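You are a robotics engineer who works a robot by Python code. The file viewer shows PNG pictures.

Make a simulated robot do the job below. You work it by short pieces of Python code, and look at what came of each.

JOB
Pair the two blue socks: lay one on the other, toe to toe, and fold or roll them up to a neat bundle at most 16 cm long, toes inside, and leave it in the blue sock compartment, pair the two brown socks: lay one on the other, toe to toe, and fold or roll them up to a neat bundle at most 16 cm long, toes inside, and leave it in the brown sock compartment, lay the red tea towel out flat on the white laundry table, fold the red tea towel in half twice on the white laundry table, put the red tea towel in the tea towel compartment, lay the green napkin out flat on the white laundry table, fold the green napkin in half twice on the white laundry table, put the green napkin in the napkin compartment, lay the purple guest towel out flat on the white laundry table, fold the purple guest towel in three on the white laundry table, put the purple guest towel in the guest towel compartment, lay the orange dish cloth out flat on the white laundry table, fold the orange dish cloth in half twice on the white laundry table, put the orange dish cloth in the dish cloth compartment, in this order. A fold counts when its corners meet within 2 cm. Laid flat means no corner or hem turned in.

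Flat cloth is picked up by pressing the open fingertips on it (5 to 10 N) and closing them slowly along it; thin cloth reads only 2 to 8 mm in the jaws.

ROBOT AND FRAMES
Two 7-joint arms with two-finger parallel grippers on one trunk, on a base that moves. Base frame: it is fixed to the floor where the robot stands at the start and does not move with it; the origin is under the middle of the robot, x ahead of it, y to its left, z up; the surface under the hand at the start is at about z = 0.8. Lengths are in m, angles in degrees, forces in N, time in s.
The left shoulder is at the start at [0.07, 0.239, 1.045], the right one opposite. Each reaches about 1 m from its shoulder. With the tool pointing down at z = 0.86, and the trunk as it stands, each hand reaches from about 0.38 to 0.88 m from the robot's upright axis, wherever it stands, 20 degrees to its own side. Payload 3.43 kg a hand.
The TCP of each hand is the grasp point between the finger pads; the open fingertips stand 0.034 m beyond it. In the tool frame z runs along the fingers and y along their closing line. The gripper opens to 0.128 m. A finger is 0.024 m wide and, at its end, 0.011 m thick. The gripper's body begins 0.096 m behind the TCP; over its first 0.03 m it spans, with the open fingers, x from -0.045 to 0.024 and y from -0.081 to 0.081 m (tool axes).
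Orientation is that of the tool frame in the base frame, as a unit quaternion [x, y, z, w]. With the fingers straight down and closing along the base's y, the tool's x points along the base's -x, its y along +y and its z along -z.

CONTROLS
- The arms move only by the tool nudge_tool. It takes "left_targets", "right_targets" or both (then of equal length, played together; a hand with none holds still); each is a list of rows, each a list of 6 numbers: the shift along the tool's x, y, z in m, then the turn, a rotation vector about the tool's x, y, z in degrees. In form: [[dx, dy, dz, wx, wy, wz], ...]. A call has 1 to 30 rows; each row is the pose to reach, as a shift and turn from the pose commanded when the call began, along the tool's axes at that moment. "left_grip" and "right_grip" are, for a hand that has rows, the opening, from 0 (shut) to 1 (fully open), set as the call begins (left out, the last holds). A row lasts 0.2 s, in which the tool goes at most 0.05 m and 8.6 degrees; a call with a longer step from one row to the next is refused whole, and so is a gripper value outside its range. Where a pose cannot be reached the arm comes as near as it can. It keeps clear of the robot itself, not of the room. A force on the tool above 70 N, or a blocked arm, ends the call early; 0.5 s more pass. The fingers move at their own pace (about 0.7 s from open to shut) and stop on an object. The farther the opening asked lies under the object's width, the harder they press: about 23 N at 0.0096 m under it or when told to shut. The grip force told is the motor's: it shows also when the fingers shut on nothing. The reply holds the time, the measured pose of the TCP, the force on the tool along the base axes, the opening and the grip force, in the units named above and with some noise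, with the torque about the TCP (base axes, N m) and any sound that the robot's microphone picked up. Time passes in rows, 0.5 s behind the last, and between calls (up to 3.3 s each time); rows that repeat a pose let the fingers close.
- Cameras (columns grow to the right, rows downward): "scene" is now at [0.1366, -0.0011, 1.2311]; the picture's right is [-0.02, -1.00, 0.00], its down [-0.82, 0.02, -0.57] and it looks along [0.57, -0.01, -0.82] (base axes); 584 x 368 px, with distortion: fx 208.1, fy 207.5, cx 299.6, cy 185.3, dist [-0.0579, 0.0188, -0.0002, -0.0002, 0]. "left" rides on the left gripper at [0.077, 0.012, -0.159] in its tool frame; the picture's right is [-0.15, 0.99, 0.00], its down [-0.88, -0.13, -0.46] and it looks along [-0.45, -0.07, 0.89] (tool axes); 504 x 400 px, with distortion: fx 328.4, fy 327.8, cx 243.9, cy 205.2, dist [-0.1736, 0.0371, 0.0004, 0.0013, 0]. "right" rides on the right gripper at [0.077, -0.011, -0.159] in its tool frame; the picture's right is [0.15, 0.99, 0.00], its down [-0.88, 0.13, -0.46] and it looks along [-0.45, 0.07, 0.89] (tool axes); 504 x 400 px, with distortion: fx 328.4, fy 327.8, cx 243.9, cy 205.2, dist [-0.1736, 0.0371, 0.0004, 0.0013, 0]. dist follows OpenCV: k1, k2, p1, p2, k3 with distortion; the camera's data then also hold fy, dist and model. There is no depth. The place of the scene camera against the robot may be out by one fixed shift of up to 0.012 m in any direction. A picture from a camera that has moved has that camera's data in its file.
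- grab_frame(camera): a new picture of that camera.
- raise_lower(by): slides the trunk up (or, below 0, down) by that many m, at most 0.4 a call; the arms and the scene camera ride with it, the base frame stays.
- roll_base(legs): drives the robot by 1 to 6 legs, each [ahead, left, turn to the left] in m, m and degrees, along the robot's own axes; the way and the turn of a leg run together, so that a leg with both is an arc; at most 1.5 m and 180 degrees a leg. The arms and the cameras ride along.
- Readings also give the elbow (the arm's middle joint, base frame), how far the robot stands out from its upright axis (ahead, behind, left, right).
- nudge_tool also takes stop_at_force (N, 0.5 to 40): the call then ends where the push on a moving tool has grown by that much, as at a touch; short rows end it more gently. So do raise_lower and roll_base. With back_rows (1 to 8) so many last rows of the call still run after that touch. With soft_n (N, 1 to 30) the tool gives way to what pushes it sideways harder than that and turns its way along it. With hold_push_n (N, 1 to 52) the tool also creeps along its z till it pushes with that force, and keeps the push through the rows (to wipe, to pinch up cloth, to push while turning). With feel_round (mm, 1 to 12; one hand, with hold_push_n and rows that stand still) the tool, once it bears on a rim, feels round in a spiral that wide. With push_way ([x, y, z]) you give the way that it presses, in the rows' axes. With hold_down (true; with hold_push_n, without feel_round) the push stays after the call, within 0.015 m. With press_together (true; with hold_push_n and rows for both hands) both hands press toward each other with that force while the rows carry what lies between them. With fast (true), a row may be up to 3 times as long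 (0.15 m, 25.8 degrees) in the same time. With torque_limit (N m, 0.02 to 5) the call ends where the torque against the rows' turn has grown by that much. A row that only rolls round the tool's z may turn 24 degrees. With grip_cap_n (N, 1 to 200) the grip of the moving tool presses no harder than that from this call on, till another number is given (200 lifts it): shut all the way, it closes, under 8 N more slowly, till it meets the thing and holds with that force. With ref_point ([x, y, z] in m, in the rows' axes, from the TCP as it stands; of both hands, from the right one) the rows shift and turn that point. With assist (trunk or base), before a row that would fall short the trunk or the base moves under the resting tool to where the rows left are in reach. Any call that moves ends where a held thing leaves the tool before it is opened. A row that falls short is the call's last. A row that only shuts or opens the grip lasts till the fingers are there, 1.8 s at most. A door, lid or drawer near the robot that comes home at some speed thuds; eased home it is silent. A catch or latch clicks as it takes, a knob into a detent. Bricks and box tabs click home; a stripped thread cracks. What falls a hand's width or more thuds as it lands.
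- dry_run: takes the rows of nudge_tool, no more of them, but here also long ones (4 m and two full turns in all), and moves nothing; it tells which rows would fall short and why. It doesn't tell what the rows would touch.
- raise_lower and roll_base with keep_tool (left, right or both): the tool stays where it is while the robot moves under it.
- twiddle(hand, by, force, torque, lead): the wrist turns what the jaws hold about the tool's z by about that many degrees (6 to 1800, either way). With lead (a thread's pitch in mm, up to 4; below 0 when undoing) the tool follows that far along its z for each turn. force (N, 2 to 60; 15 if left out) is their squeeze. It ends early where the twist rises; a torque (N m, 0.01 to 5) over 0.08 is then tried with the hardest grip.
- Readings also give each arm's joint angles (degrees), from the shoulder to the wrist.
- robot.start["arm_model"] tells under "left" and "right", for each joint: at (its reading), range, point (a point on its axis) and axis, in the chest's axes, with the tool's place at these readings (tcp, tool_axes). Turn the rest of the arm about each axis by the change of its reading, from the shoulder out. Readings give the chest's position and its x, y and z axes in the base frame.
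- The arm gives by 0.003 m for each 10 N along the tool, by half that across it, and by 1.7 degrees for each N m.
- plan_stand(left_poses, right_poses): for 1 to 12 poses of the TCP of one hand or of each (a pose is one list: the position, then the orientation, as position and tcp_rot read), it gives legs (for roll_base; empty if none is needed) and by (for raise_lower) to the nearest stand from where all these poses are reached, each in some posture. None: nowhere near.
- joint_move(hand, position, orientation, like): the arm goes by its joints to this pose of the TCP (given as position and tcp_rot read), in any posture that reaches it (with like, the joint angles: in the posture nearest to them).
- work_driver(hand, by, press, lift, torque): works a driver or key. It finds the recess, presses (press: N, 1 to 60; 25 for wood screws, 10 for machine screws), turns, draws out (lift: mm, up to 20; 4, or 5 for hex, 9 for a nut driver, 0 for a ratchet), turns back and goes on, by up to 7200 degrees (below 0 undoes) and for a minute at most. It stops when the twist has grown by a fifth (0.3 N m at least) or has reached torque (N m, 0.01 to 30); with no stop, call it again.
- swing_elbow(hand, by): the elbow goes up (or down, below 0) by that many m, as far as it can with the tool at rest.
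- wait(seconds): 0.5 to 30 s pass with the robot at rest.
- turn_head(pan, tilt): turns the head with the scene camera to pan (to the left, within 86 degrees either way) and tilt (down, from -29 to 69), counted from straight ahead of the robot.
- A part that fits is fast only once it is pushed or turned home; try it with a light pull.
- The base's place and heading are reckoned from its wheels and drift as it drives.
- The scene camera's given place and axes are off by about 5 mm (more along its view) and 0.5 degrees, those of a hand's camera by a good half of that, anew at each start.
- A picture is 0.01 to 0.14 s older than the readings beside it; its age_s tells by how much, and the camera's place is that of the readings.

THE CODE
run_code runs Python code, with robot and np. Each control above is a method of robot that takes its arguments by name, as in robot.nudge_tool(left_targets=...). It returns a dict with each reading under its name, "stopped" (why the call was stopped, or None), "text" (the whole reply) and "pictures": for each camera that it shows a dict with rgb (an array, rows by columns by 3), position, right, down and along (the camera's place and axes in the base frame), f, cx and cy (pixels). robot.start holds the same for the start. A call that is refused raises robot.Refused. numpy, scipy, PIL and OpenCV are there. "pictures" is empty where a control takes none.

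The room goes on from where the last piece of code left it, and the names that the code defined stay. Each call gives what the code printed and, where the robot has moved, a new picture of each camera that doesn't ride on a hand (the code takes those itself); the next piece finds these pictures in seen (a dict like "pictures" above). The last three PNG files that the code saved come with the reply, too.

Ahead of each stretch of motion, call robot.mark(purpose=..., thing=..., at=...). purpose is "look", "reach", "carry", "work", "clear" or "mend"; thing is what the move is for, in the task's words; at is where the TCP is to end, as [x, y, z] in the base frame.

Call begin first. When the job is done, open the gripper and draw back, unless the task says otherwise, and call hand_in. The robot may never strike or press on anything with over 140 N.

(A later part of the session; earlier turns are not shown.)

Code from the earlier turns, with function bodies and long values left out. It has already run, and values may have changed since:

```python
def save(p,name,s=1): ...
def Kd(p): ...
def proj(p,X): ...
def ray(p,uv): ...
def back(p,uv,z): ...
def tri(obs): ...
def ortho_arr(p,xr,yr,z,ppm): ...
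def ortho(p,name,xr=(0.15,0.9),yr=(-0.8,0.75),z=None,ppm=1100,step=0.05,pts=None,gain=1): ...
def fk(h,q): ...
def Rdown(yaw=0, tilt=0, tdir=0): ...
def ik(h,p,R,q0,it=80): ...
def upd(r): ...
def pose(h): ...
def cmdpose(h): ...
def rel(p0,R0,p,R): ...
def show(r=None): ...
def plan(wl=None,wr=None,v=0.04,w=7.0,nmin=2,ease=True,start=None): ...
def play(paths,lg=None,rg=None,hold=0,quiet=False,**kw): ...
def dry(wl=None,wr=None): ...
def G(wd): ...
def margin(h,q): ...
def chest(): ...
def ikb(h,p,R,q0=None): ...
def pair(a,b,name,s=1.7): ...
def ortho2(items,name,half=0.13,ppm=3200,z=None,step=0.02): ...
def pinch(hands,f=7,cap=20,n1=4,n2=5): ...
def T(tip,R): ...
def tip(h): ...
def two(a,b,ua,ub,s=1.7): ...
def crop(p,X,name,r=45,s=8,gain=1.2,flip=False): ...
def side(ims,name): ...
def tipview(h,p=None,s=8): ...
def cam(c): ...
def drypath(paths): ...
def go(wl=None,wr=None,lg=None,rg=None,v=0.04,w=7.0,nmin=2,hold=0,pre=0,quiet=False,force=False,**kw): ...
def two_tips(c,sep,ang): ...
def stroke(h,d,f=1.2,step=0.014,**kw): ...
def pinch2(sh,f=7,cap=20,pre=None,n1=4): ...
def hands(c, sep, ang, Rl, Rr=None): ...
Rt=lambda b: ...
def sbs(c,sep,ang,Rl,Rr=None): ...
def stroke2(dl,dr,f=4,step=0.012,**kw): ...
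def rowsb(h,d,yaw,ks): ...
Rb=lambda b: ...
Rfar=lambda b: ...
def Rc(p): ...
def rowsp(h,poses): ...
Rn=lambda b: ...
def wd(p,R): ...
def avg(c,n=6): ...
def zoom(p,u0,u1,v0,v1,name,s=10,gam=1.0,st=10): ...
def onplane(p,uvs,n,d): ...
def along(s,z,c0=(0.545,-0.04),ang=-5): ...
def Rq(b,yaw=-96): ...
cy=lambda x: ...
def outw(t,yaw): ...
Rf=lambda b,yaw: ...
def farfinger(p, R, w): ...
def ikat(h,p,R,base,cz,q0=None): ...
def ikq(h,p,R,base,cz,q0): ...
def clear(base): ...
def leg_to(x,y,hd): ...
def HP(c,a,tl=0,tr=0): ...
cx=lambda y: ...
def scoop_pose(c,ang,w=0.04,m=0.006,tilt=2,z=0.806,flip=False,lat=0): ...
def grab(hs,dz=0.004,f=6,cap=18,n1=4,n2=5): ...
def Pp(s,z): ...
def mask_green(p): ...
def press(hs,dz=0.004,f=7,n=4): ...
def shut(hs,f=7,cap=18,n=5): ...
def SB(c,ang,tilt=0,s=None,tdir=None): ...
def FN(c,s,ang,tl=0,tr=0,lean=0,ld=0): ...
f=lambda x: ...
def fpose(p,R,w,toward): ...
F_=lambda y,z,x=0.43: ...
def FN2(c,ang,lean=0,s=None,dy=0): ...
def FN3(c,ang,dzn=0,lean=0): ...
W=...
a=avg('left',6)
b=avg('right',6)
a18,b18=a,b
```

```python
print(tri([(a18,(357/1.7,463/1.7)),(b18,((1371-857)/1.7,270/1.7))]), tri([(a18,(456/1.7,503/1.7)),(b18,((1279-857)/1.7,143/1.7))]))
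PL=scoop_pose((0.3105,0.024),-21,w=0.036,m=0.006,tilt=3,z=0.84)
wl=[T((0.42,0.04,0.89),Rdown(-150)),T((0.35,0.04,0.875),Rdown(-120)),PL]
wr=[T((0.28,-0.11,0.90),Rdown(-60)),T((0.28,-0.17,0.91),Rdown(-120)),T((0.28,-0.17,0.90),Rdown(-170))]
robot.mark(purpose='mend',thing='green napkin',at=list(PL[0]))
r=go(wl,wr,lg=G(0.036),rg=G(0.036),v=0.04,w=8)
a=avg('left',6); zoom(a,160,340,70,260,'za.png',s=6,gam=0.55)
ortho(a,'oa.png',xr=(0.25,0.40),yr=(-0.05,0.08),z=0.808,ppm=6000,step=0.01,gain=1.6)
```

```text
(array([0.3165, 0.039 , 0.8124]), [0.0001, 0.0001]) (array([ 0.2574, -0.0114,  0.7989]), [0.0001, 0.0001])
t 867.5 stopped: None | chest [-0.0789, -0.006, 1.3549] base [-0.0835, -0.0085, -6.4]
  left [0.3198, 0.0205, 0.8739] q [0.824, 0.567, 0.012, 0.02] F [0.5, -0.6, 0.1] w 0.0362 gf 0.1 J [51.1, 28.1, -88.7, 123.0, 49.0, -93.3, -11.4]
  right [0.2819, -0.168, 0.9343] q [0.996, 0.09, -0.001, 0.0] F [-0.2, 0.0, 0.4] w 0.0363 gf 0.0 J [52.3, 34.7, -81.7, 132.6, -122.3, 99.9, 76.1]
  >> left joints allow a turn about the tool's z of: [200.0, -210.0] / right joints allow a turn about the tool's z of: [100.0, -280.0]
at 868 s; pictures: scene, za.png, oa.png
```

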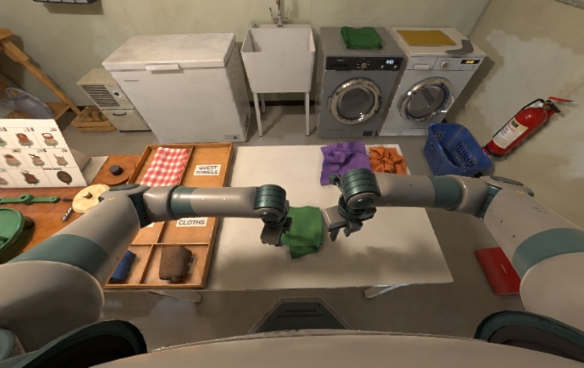

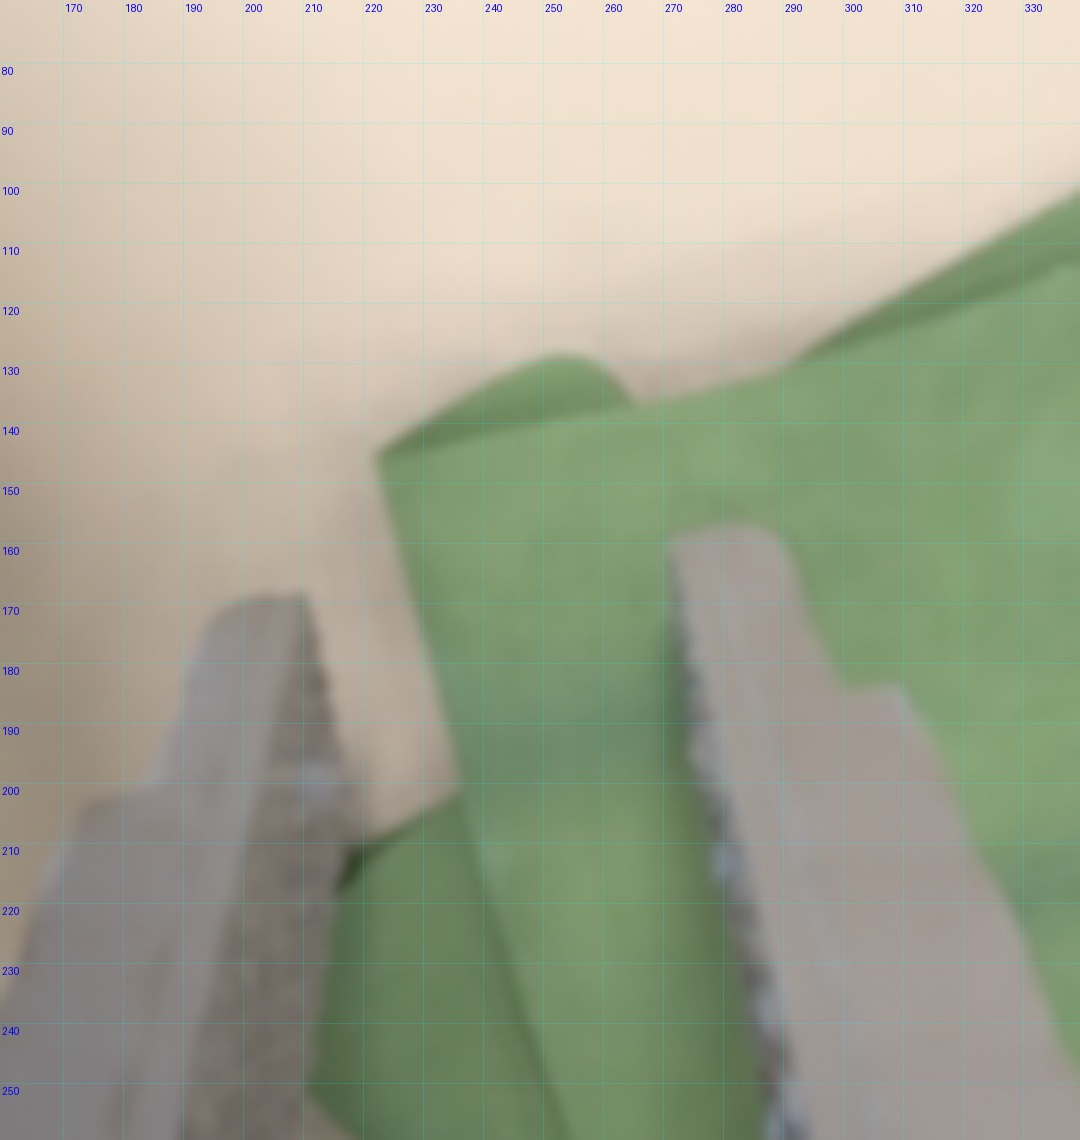

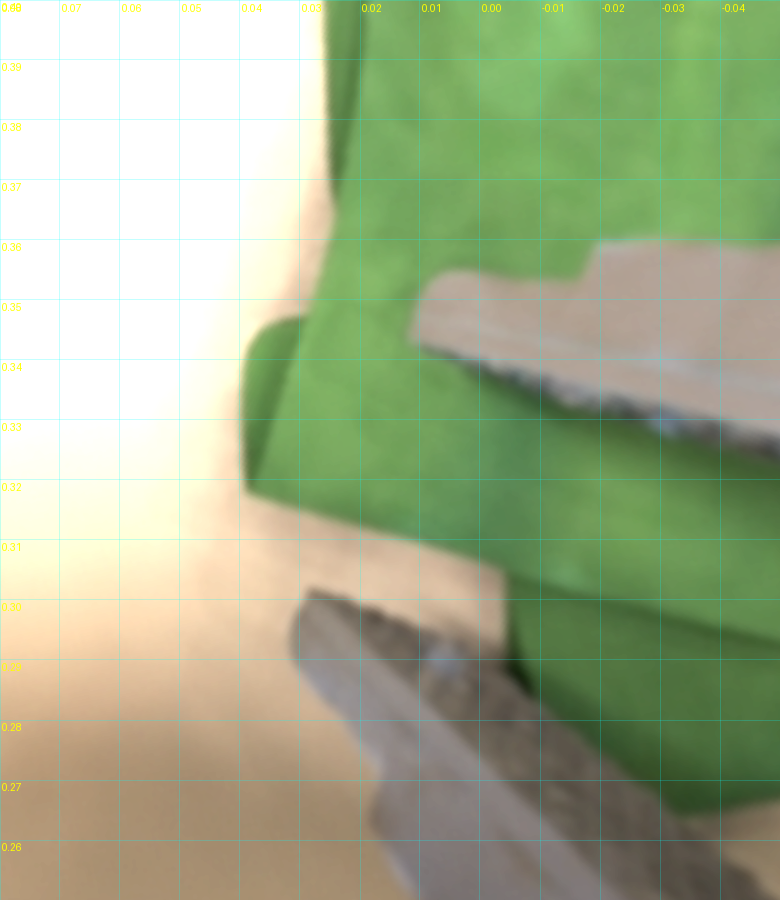

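```python
PL=scoop_pose((0.3125,0.023),-17,w=0.036,m=0.014,tilt=3,z=0.807)
r=go([PL],None,v=0.02,quiet=True)
r=press(['left'],dz=0.004,f=5,n=4)
r=shut(['left'],f=5,cap=18,n=4)
a=avg('left',4); zoom(a,160,340,70,260,'za.png',s=6,gam=0.55)
```

```text
left [0.3177 0.0216 0.836 ] F [-0.4  0.5  5.8] mean [0.25 0.53 5.24] tq [0.07 0.11 0.  ] centre of pressure -0.0166 0.0091 zaxis [ 0.0491 -0.0159 -0.9987]
t 871.8 stopped: None | chest [-0.0791, -0.0056, 1.3541] base [-0.0835, -0.0085, -6.4]
  left [0.3146, 0.022, 0.8345] q [0.804, 0.594, 0.019, 0.024] F [-0.7, 0.5, 5.2] w 0.0024 gf 23.3 J [47.4, 28.0, -90.1, 119.7, 43.7, -90.7, -9.2]
  right [0.282, -0.1678, 0.9346] q [0.996, 0.09, -0.001, 0.0] F [-0.1, -0.1, 0.6] w 0.0363 gf 0.1 J [52.3, 34.7, -81.7, 132.6, -122.3, 99.9, 76.0]
  >> left joints allow a turn about the tool's z of: [200.0, -220.0]
at 872 s; pictures: scene, za.png
```

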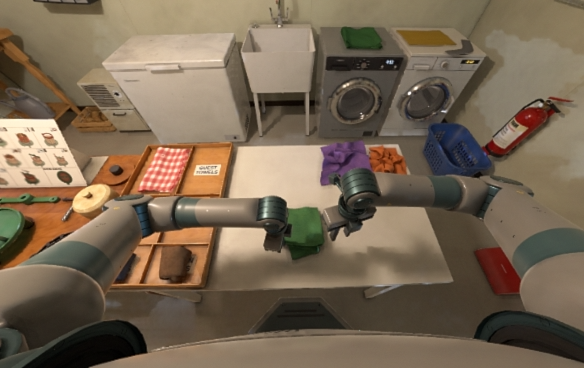

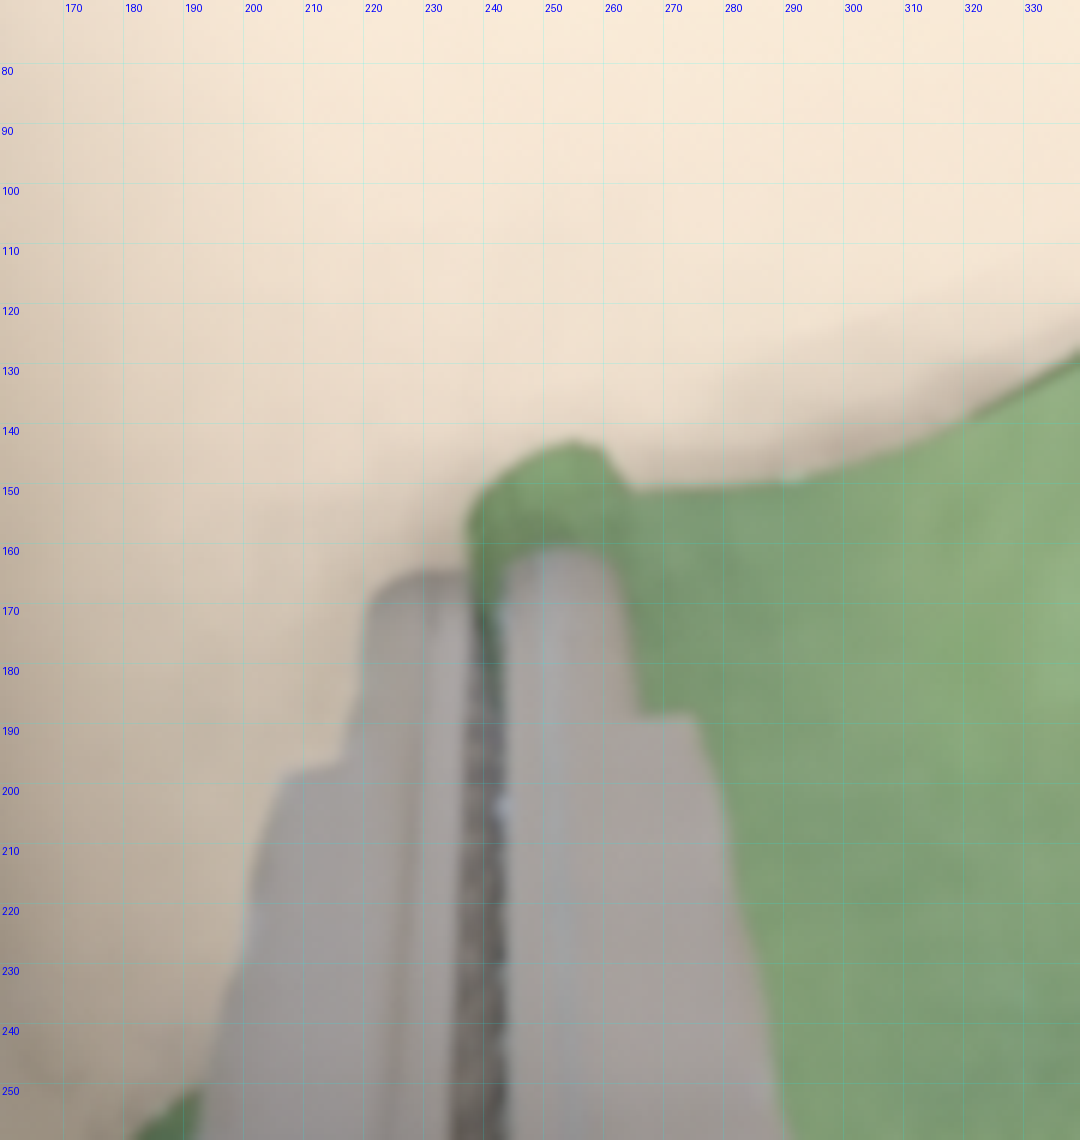

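```python
def RP(z): return scoop_pose((0.2595,-0.029),9,w=0.036,m=0.012,tilt=3,z=z,flip=False)
def rflip(P):
    from scipy.spatial.transform import Rotation as Ro
    return (P[0],P[1]@Ro.from_euler('z',180,degrees=True).as_matrix())
for tl_ in (12,20,28):
    wl=[T((0.325,0.026,0.835),Rdown(-107,tl_/2,-107)),T((0.345,0.035,0.862),Rdown(-107,tl_,-107))]
    wr=[T((0.275,-0.12,0.88),Rdown(-215)),rflip(RP(0.85))]
    pa=plan(wl+[wl[-1]],wr+[rflip(RP(0.803))],v=0.03,w=8); ok=drypath(pa); print(tl_,ok)
    if ok: break
```

```text
12 True
at 872 s; pictures: scene
```

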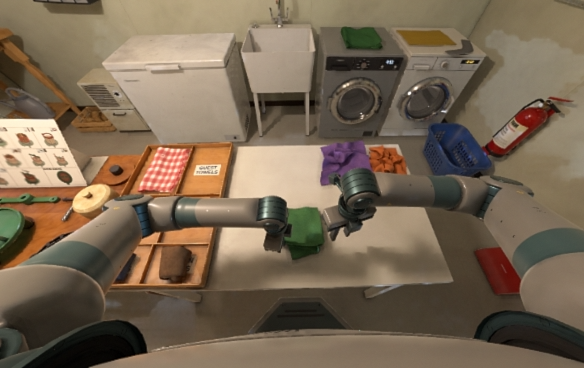

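```python
tl_=18
wl=[T((0.325,0.026,0.835),Rdown(-107,tl_/2,-107)),T((0.345,0.035,0.862),Rdown(-107,tl_,-107))]
r=go(wl,wr,v=0.03,w=8)
a=avg('left',4); b=avg('right',6); pair(a,b,'hands.png')
ortho(b,'ob.png',xr=(0.21,0.36),yr=(-0.11,0.05),z=0.805,ppm=6000,step=0.01,gain=1.6)
```

```text
t 875.8 stopped: None | chest [-0.0788, -0.0052, 1.3549] base [-0.0835, -0.0085, -6.4]
  left [0.348, 0.0461, 0.8952] q [0.793, 0.589, -0.126, 0.094] F [-0.7, 0.6, -0.8] w 0.0024 gf 22.9 J [49.1, 40.6, -79.6, 121.6, 62.1, -74.5, -23.5]
  right [0.2632, -0.0293, 0.8841] q [0.76, -0.65, 0.018, -0.018] F [0.1, -0.8, -0.6] w 0.0363 gf 0.1 J [39.4, 14.4, -80.5, 122.8, -139.1, 109.0, 169.3]
  >> left joints allow a turn about the tool's z of: [180.0, -220.0] / right joints allow a turn about the tool's z of: [10.0, -360.0]
at 876 s; pictures: scene, hands.png, ob.png
```

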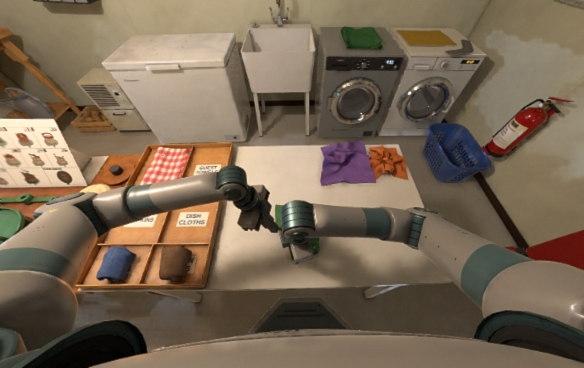

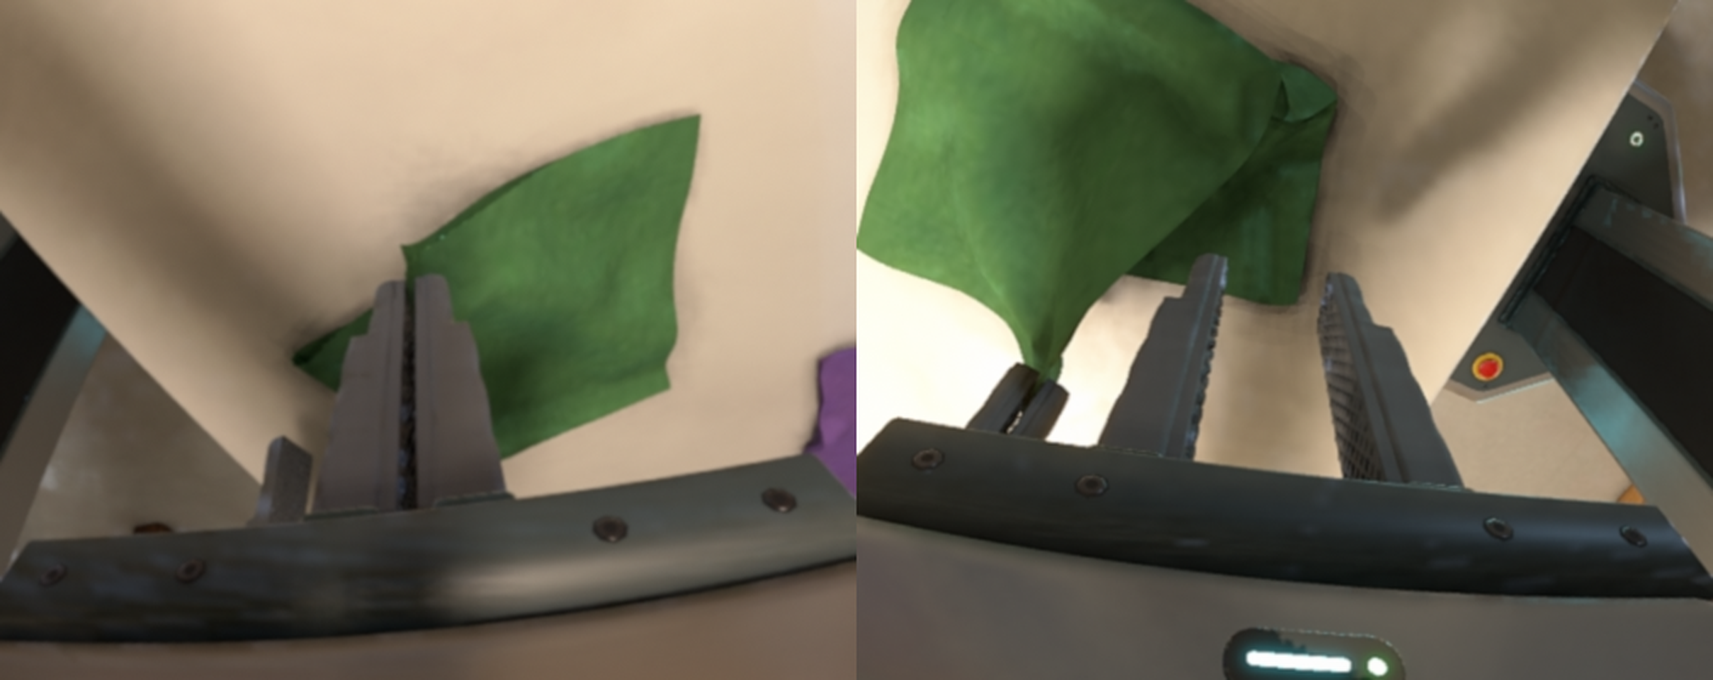

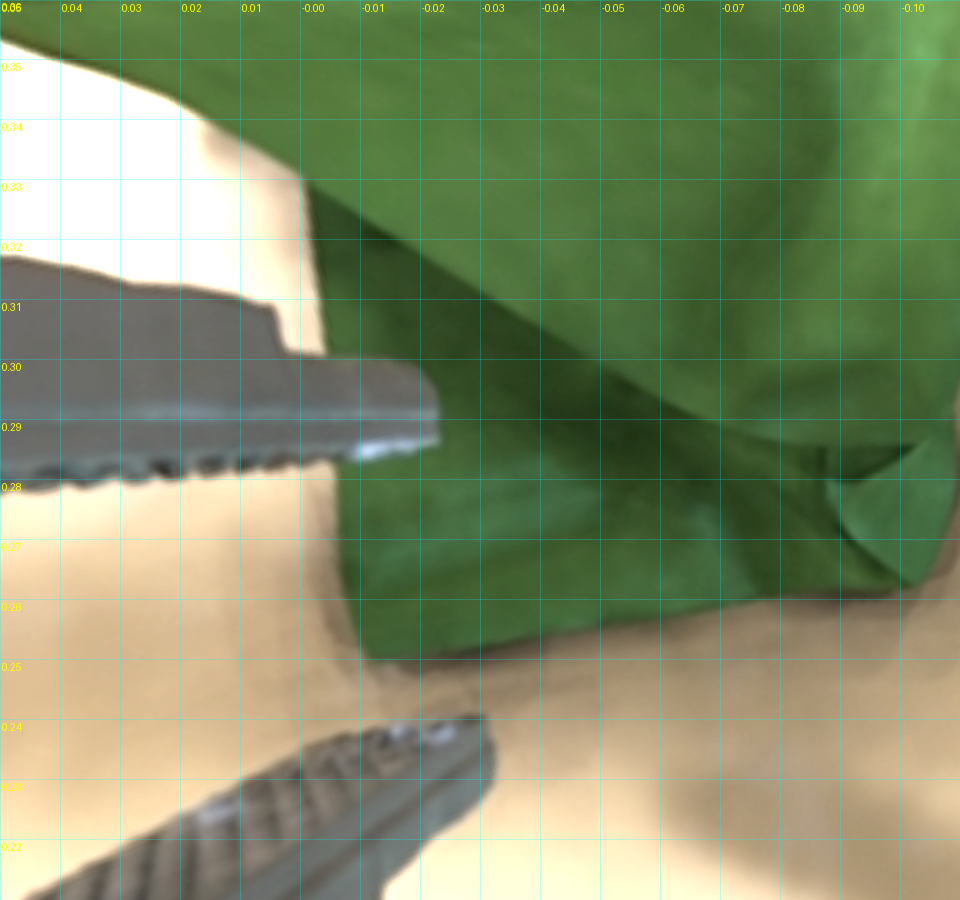

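```python
print(tip('left'), tip('right'))
ps=avg('scene',3); pl=avg('left',3); pr=avg('right',3)
save(ps,'s.png',2); pair(pl,pr,'h.png')
```

```text
[0.345  0.036  0.8629] [ 0.2649 -0.0292  0.8501]
at 876 s; pictures: s.png, h.png
```

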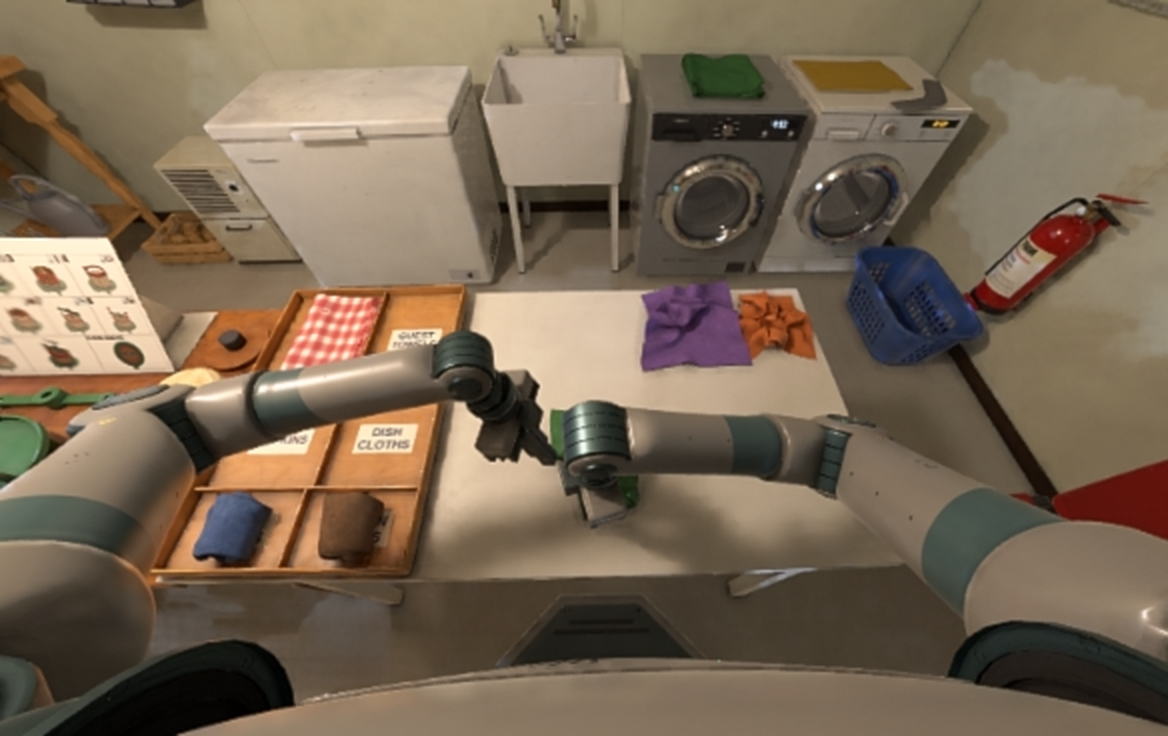

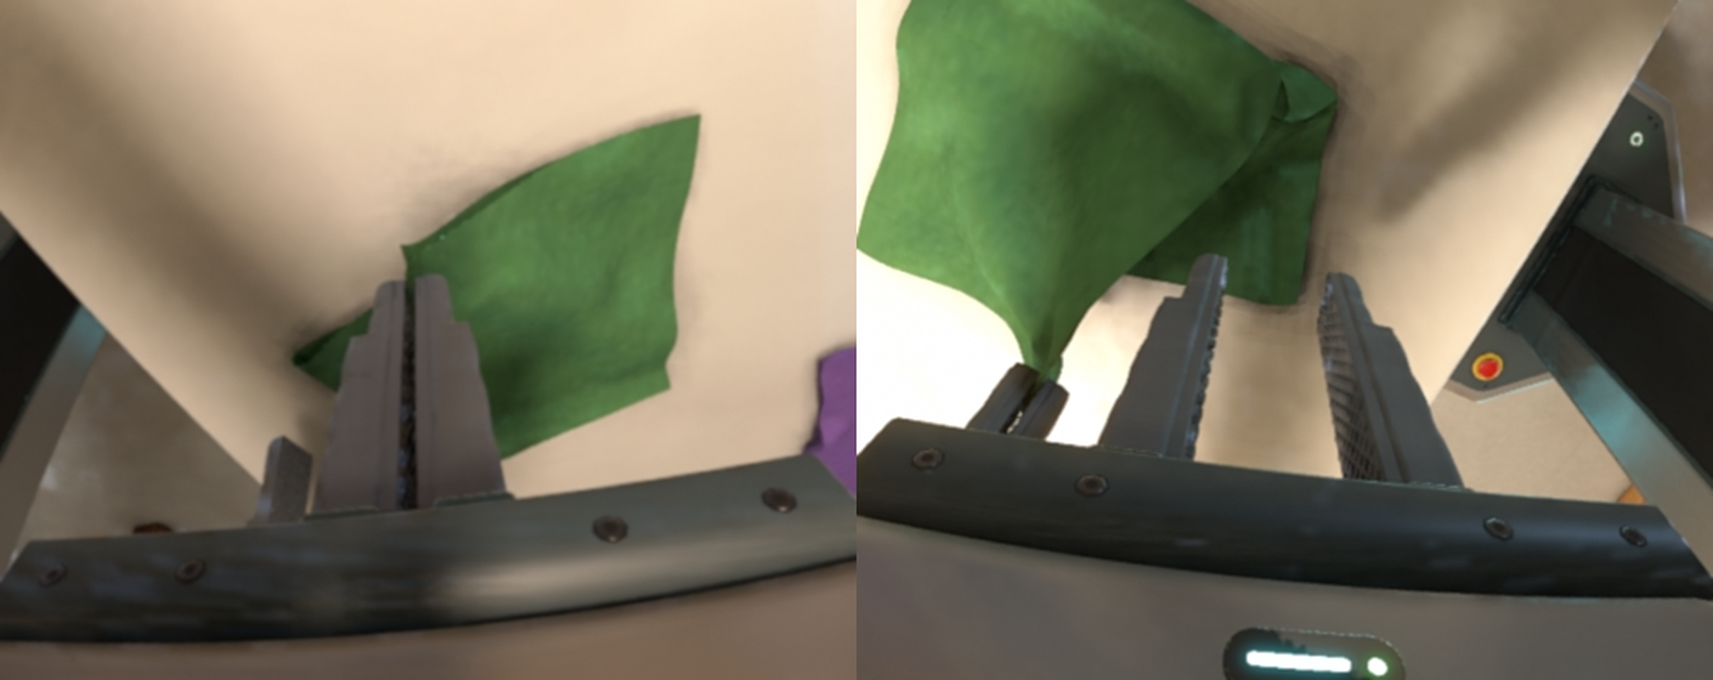

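```python
s_=504/856
print(back(pr,[((1298-857)*s_,303*s_),((1305-857)*s_,250*s_),((1318-857)*s_,190*s_),((1335-857)*s_,100*s_),((1130-857)*s_,275*s_)],0.802))
P=rflip(scoop_pose((0.2525,-0.03),9,w=0.036,m=0.012,tilt=3,z=0.806))
print(P[0], pose('right')[0])
robot.mark(purpose='mend',thing='green napkin',at=P[0].tolist())
r=go(wr=[P],v=0.02)
r=press(['right'],f=5)
pr=avg('right',3); save(pr,'r.png',2)
```

```text
[[ 0.2483 -0.0107  0.802 ]
 [ 0.2535 -0.0362  0.802 ]
 [ 0.2569 -0.0636  0.802 ]
 [ 0.2625 -0.1012  0.802 ]
 [ 0.3277  0.0006  0.802 ]]
[ 0.2567 -0.0293  0.84  ] [ 0.2632 -0.0293  0.8841]
t 877.0 stopped: None | chest [-0.079, -0.0051, 1.3546] base [-0.0835, -0.0085, -6.4]
  left [0.3479, 0.0461, 0.8953] q [0.793, 0.589, -0.126, 0.094] F [0.1, 0.2, -0.2] w 0.0024 gf 23.0 J [49.1, 40.6, -79.6, 121.7, 62.1, -74.6, -23.5]
  right [0.2578, -0.0291, 0.839] q [0.76, -0.65, 0.018, -0.018] F [0.9, 0.1, 0.5] w 0.0363 gf 0.0 J [37.1, 15.5, -83.9, 118.8, -143.2, 103.4, 167.8]
  >> right joints allow a turn about the tool's z of: [30.0, -360.0]
right [ 0.2563 -0.0288  0.8361] F [-1.7  0.6  5.7] mean [-0.68 -0.14  6.12] tq [-0.04  0.21 -0.03] centre of pressure -0.0267 -0.0106 zaxis [ 0.0449  0.0063 -0.999 ]
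at 878 s; pictures: scene, r.png
```

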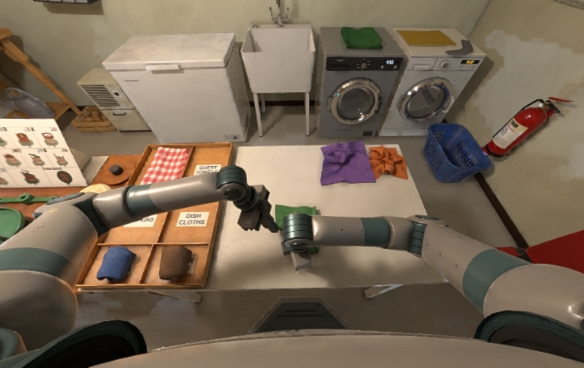

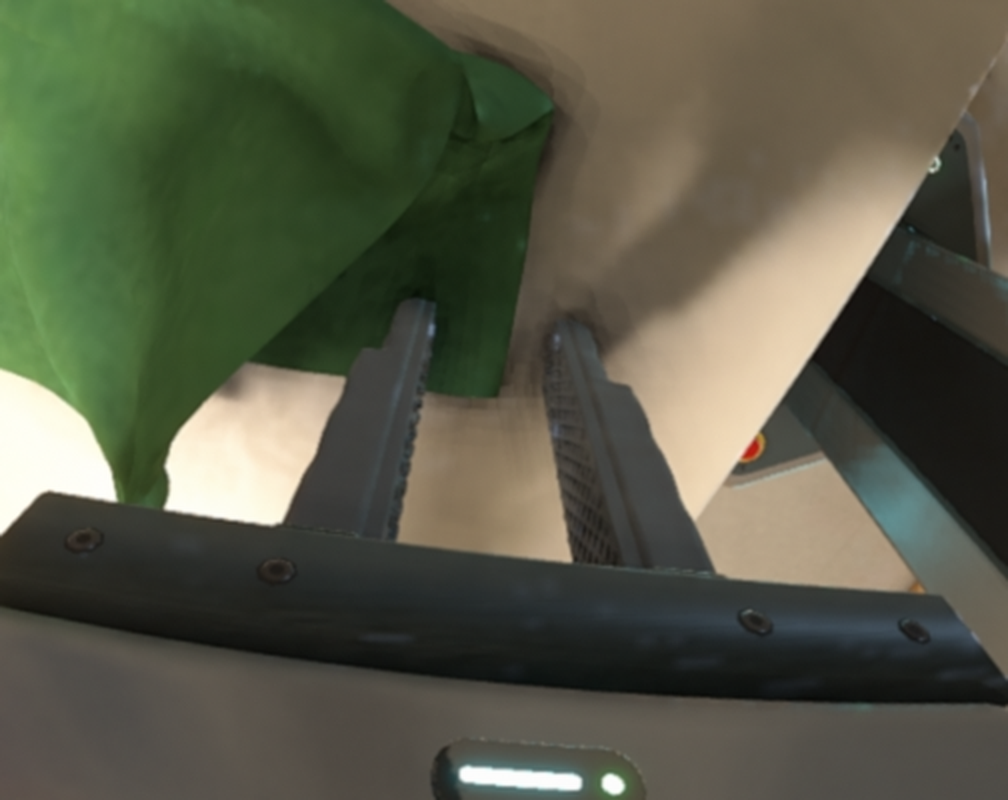

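```python
r=shut(['right'],f=5)
pr=avg('right',3); pl=avg('left',3); pair(pl,pr,'h.png')
```

```text
t 879.8 stopped: None | chest [-0.0794, -0.0045, 1.355] base [-0.0835, -0.0085, -6.4]
  left [0.3479, 0.0462, 0.8953] q [0.793, 0.589, -0.126, 0.094] F [1.0, 1.0, 0.1] w 0.0024 gf 22.8 J [49.1, 40.6, -79.6, 121.6, 62.1, -74.5, -23.5]
  right [0.2562, -0.029, 0.8364] q [0.76, -0.649, 0.015, -0.023] F [-1.4, -0.7, 4.9] w 0.0133 gf 16.5 J [36.7, 15.8, -83.9, 118.4, -143.8, 102.4, 167.2]
  >> right joints allow a turn about the tool's z of: [30.0, -360.0]
at 880 s; pictures: scene, h.png
```

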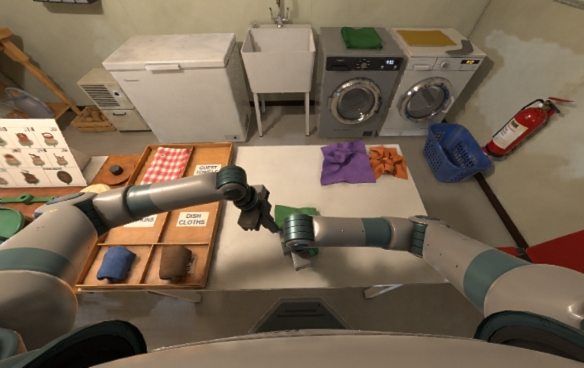

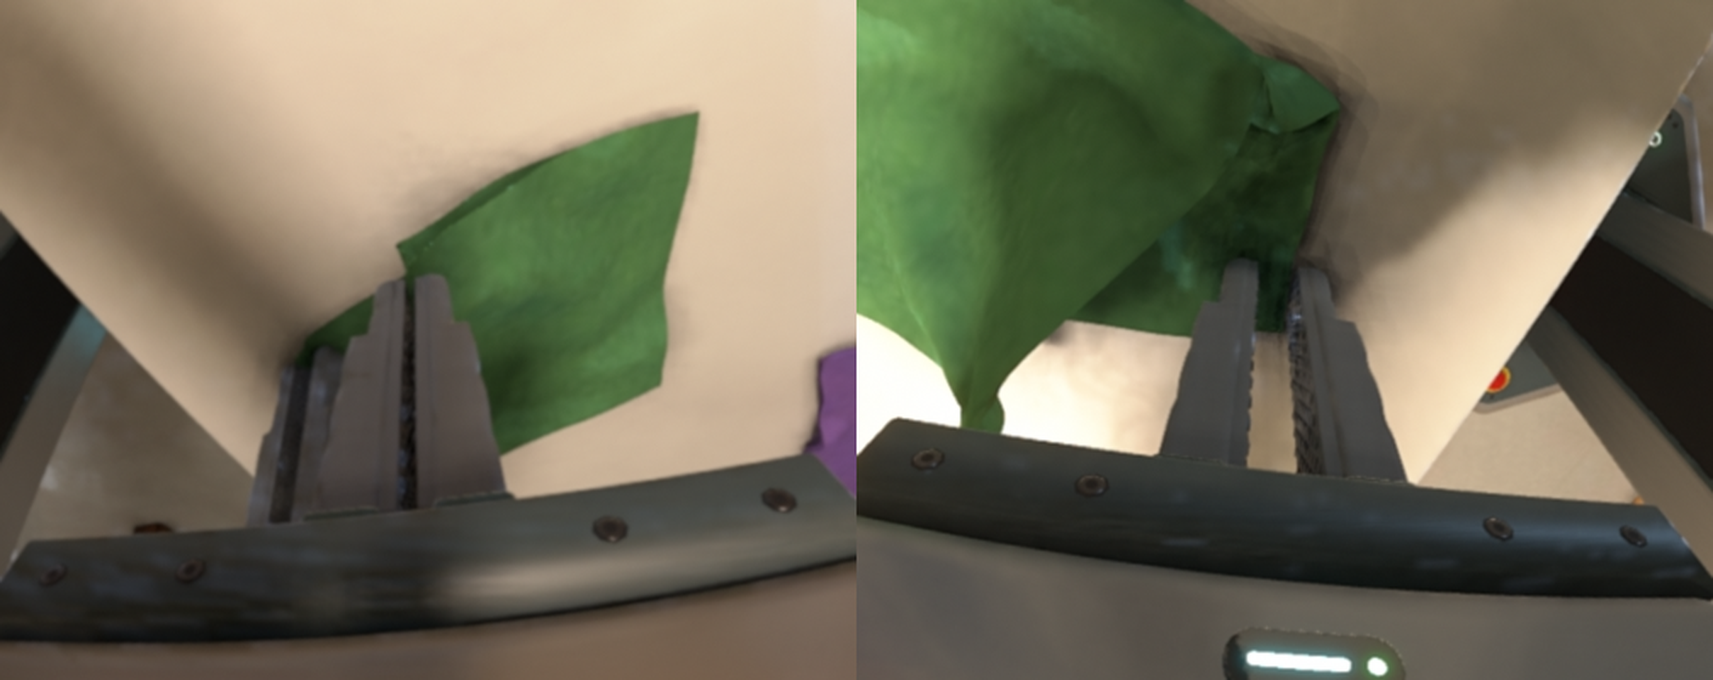

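```python
pr=avg('right',6); zoom(pr,170,330,110,240,'z.png',6,0.6)
r=robot.wait(seconds=0.5); upd(r); show(r)
```

```text
t 880.3 stopped: None | chest [-0.0794, -0.0046, 1.355] base [-0.0835, -0.0085, -6.4]
  left [0.3479, 0.0462, 0.8953] q [0.793, 0.589, -0.126, 0.094] F [0.9, 0.8, 0.5] w 0.0024 gf 23.1 J [49.1, 40.6, -79.6, 121.6, 62.1, -74.5, -23.5]
  right [0.2562, -0.0291, 0.8364] q [0.76, -0.649, 0.015, -0.023] F [-1.0, 0.1, 5.8] w 0.0133 gf 16.3 J [36.7, 15.8, -83.9, 118.4, -143.8, 102.4, 167.2]
at 880 s; pictures: scene, z.png
```

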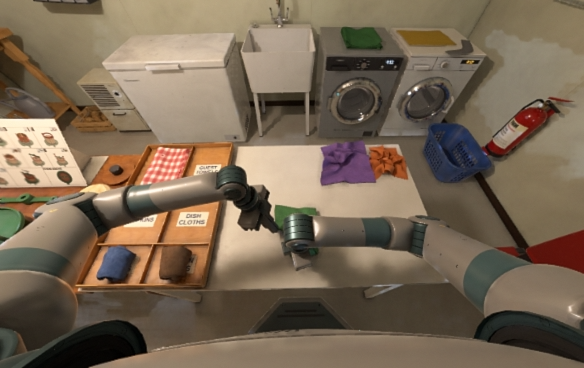

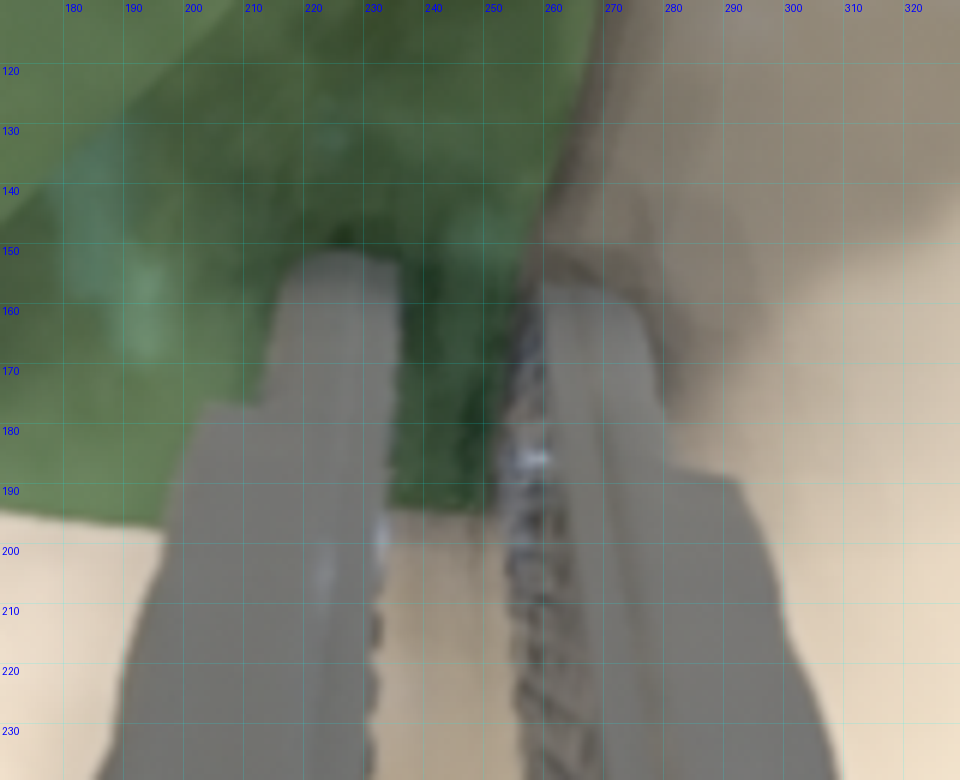

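```python
r=shut(['right'],f=3,cap=200,n=4)
pr=avg('right',6); zoom(pr,170,330,110,240,'z.png',6,0.6)
```

```text
t 881.3 stopped: None | chest [-0.0792, -0.0045, 1.3549] base [-0.0835, -0.0085, -6.4]
  left [0.3479, 0.0461, 0.8953] q [0.793, 0.589, -0.126, 0.094] F [-0.3, 1.0, -0.3] w 0.0024 gf 22.4 J [49.1, 40.6, -79.6, 121.6, 62.1, -74.5, -23.5]
  right [0.2561, -0.0292, 0.8366] q [0.76, -0.649, 0.016, -0.021] F [-1.2, 0.4, 2.8] w 0.0132 gf 16.7 J [36.7, 15.8, -83.9, 118.5, -143.7, 102.5, 167.2]
  >> right joints allow a turn about the tool's z of: [30.0, -360.0]
at 881 s; pictures: scene, z.png
```

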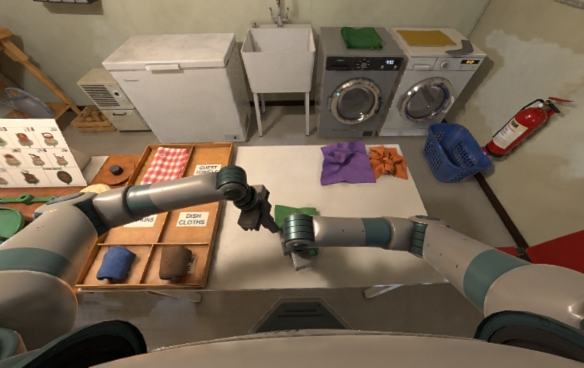

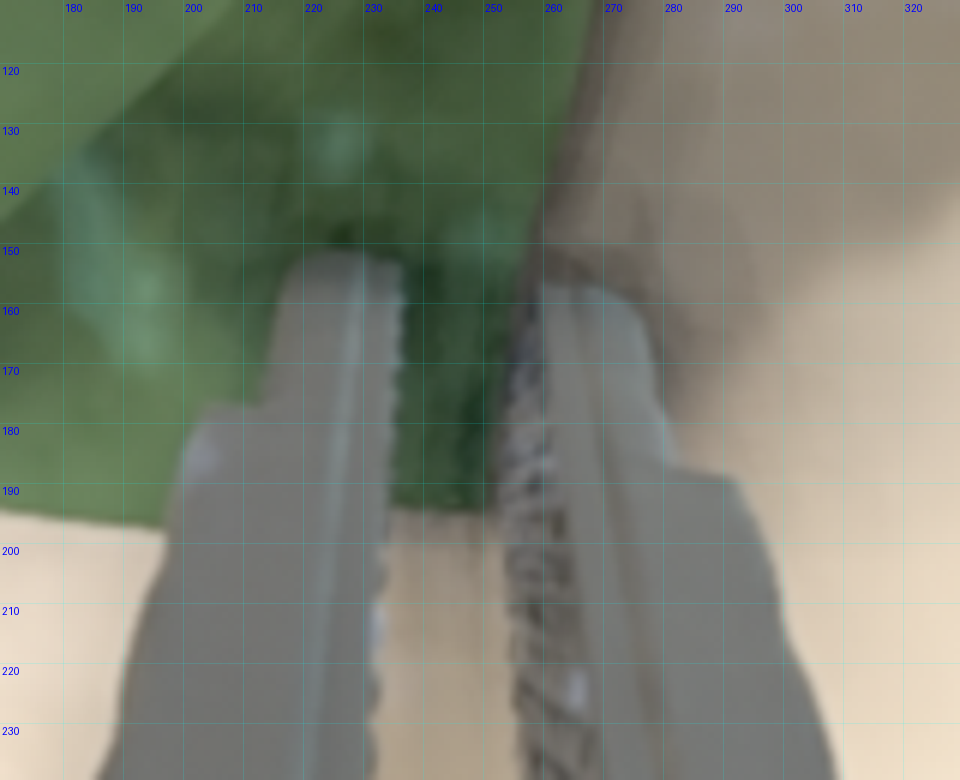

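```python
p,R=cmdpose('right')
robot.mark(purpose='mend',thing='green napkin',at=[0.25,-0.035,0.87])
r=go(wr=[(p+np.array([0,0,0.012]),R),(p+np.array([-0.004,-0.006,0.035]),R)],v=0.02)
pr=avg('right',4); pl=avg('left',3); pair(pl,pr,'h.png'); zoom(pr,170,330,110,240,'z.png',6,0.6)
```

```text
t 882.4 stopped: None | chest [-0.0789, -0.0047, 1.3549] base [-0.0835, -0.0085, -6.4]
  left [0.348, 0.0461, 0.8953] q [0.793, 0.589, -0.126, 0.094] F [0.6, 0.5, -0.2] w 0.0024 gf 22.4 J [49.1, 40.6, -79.6, 121.7, 62.1, -74.6, -23.5]
  right [0.2536, -0.0369, 0.8681] q [0.759, -0.65, 0.015, -0.022] F [-0.6, -0.2, -0.8] w 0.0129 gf 15.7 J [37.8, 16.0, -81.9, 123.3, -141.1, 107.2, 169.1]
  >> right joints allow a turn about the tool's z of: [10.0, -360.0]
at 882 s; pictures: scene, h.png, z.png
```

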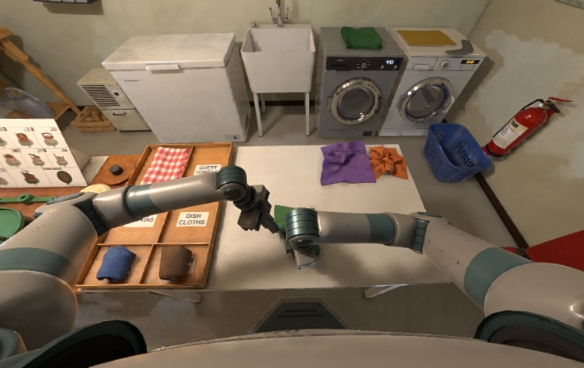

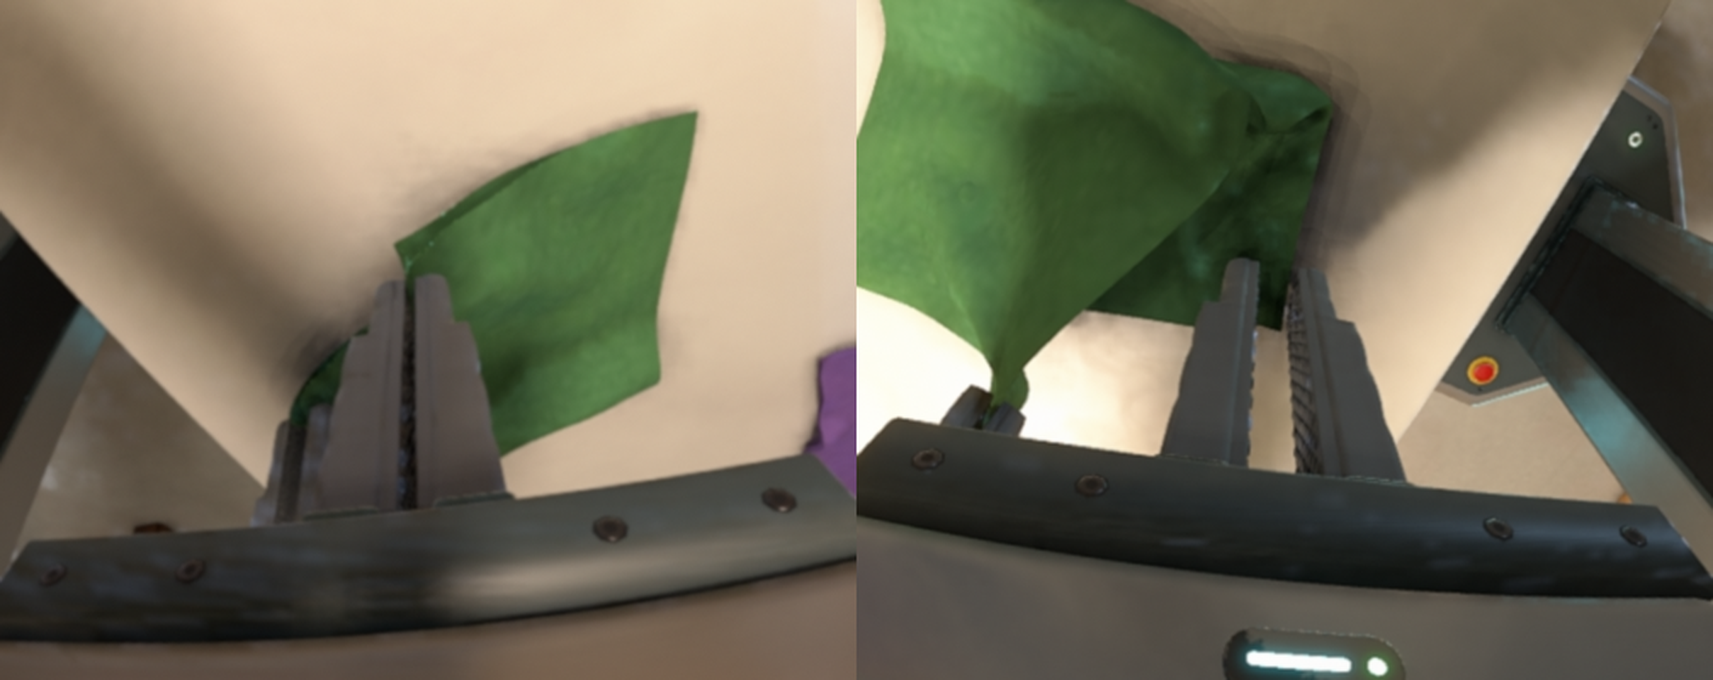

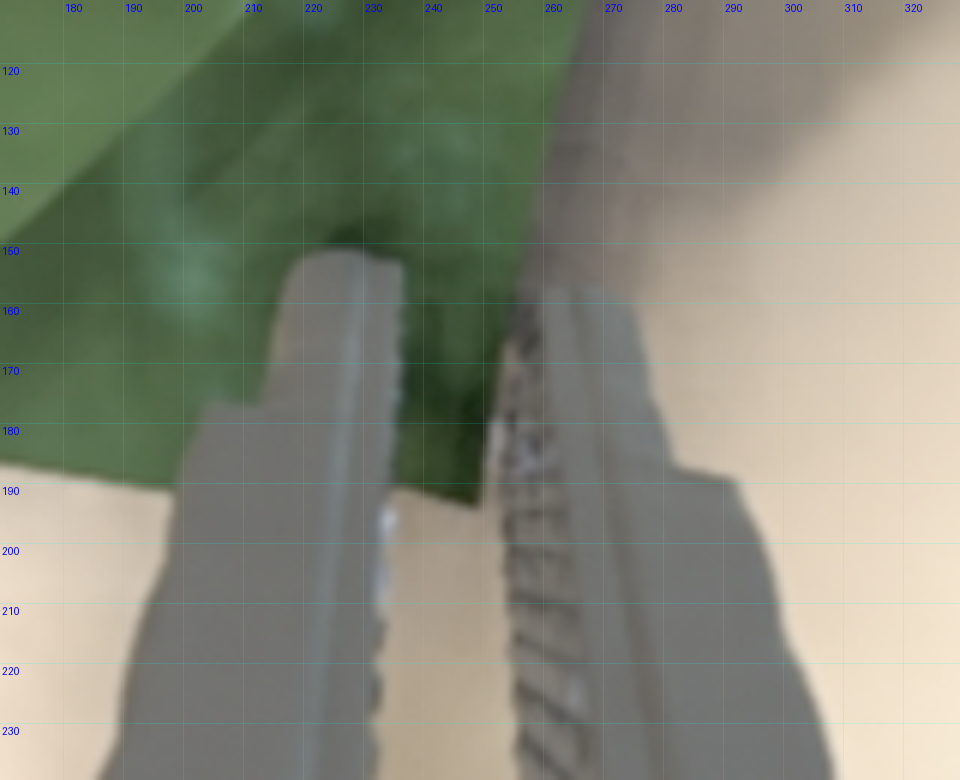

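```python
wl=[T((0.340,0.045,0.91),Rdown(-105,12,-107)),T((0.33,0.07,0.96),Rdown(-102,6,-107)),T((0.315,0.09,0.985),Rdown(-99)),T((0.306,0.097,0.985),Rdown(-96.4))]
wr=[T((0.25,-0.065,0.90),Rdown(-248)),T((0.25,-0.115,0.96),Rdown(-205)),T((0.27,-0.158,0.985),Rdown(-150)),T((0.292,-0.176,0.985),Rdown(-96.4))]
robot.mark(purpose='mend',thing='green napkin',at=wr[-1][0].tolist())
r=go(wl,wr,v=0.025,w=7)
pr=avg('right',3); pl=avg('left',3); pair(pl,pr,'h.png'); ps=avg('scene',4); zoom(ps,200,400,140,300,'z.png',5,0.8,st=20)
```

```text
t 883.6 stopped: stopped in row 4 (right hand): the held thing left the tool; the commanded pose is now the measured one | chest [-0.0789, -0.0041, 1.3553] base [-0.0835, -0.0085, -6.4]
  left [0.3448, 0.0487, 0.9224] q [0.79, 0.598, -0.107, 0.077] F [0.3, 0.7, 0.0] w 0.0024 gf 22.8 J [51.9, 39.9, -79.1, 125.1, 63.1, -80.1, -18.6]
  right [0.2506, -0.0493, 0.9096] q [0.8, -0.6, 0.005, -0.008] F [-1.0, 0.8, -0.1] w 0.0001 gf 13.5 J [41.4, 16.7, -79.9, 127.9, -133.7, 111.1, 165.2]
  >> left joints allow a turn about the tool's z of: [180.0, -210.0] / right joints allow a turn about the tool's z of: [10.0, -360.0] / stopped in row 4 (right hand): the held thing left the tool; the commanded pose is now the measured one
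at 884 s; pictures: scene, h.png, z.png
```

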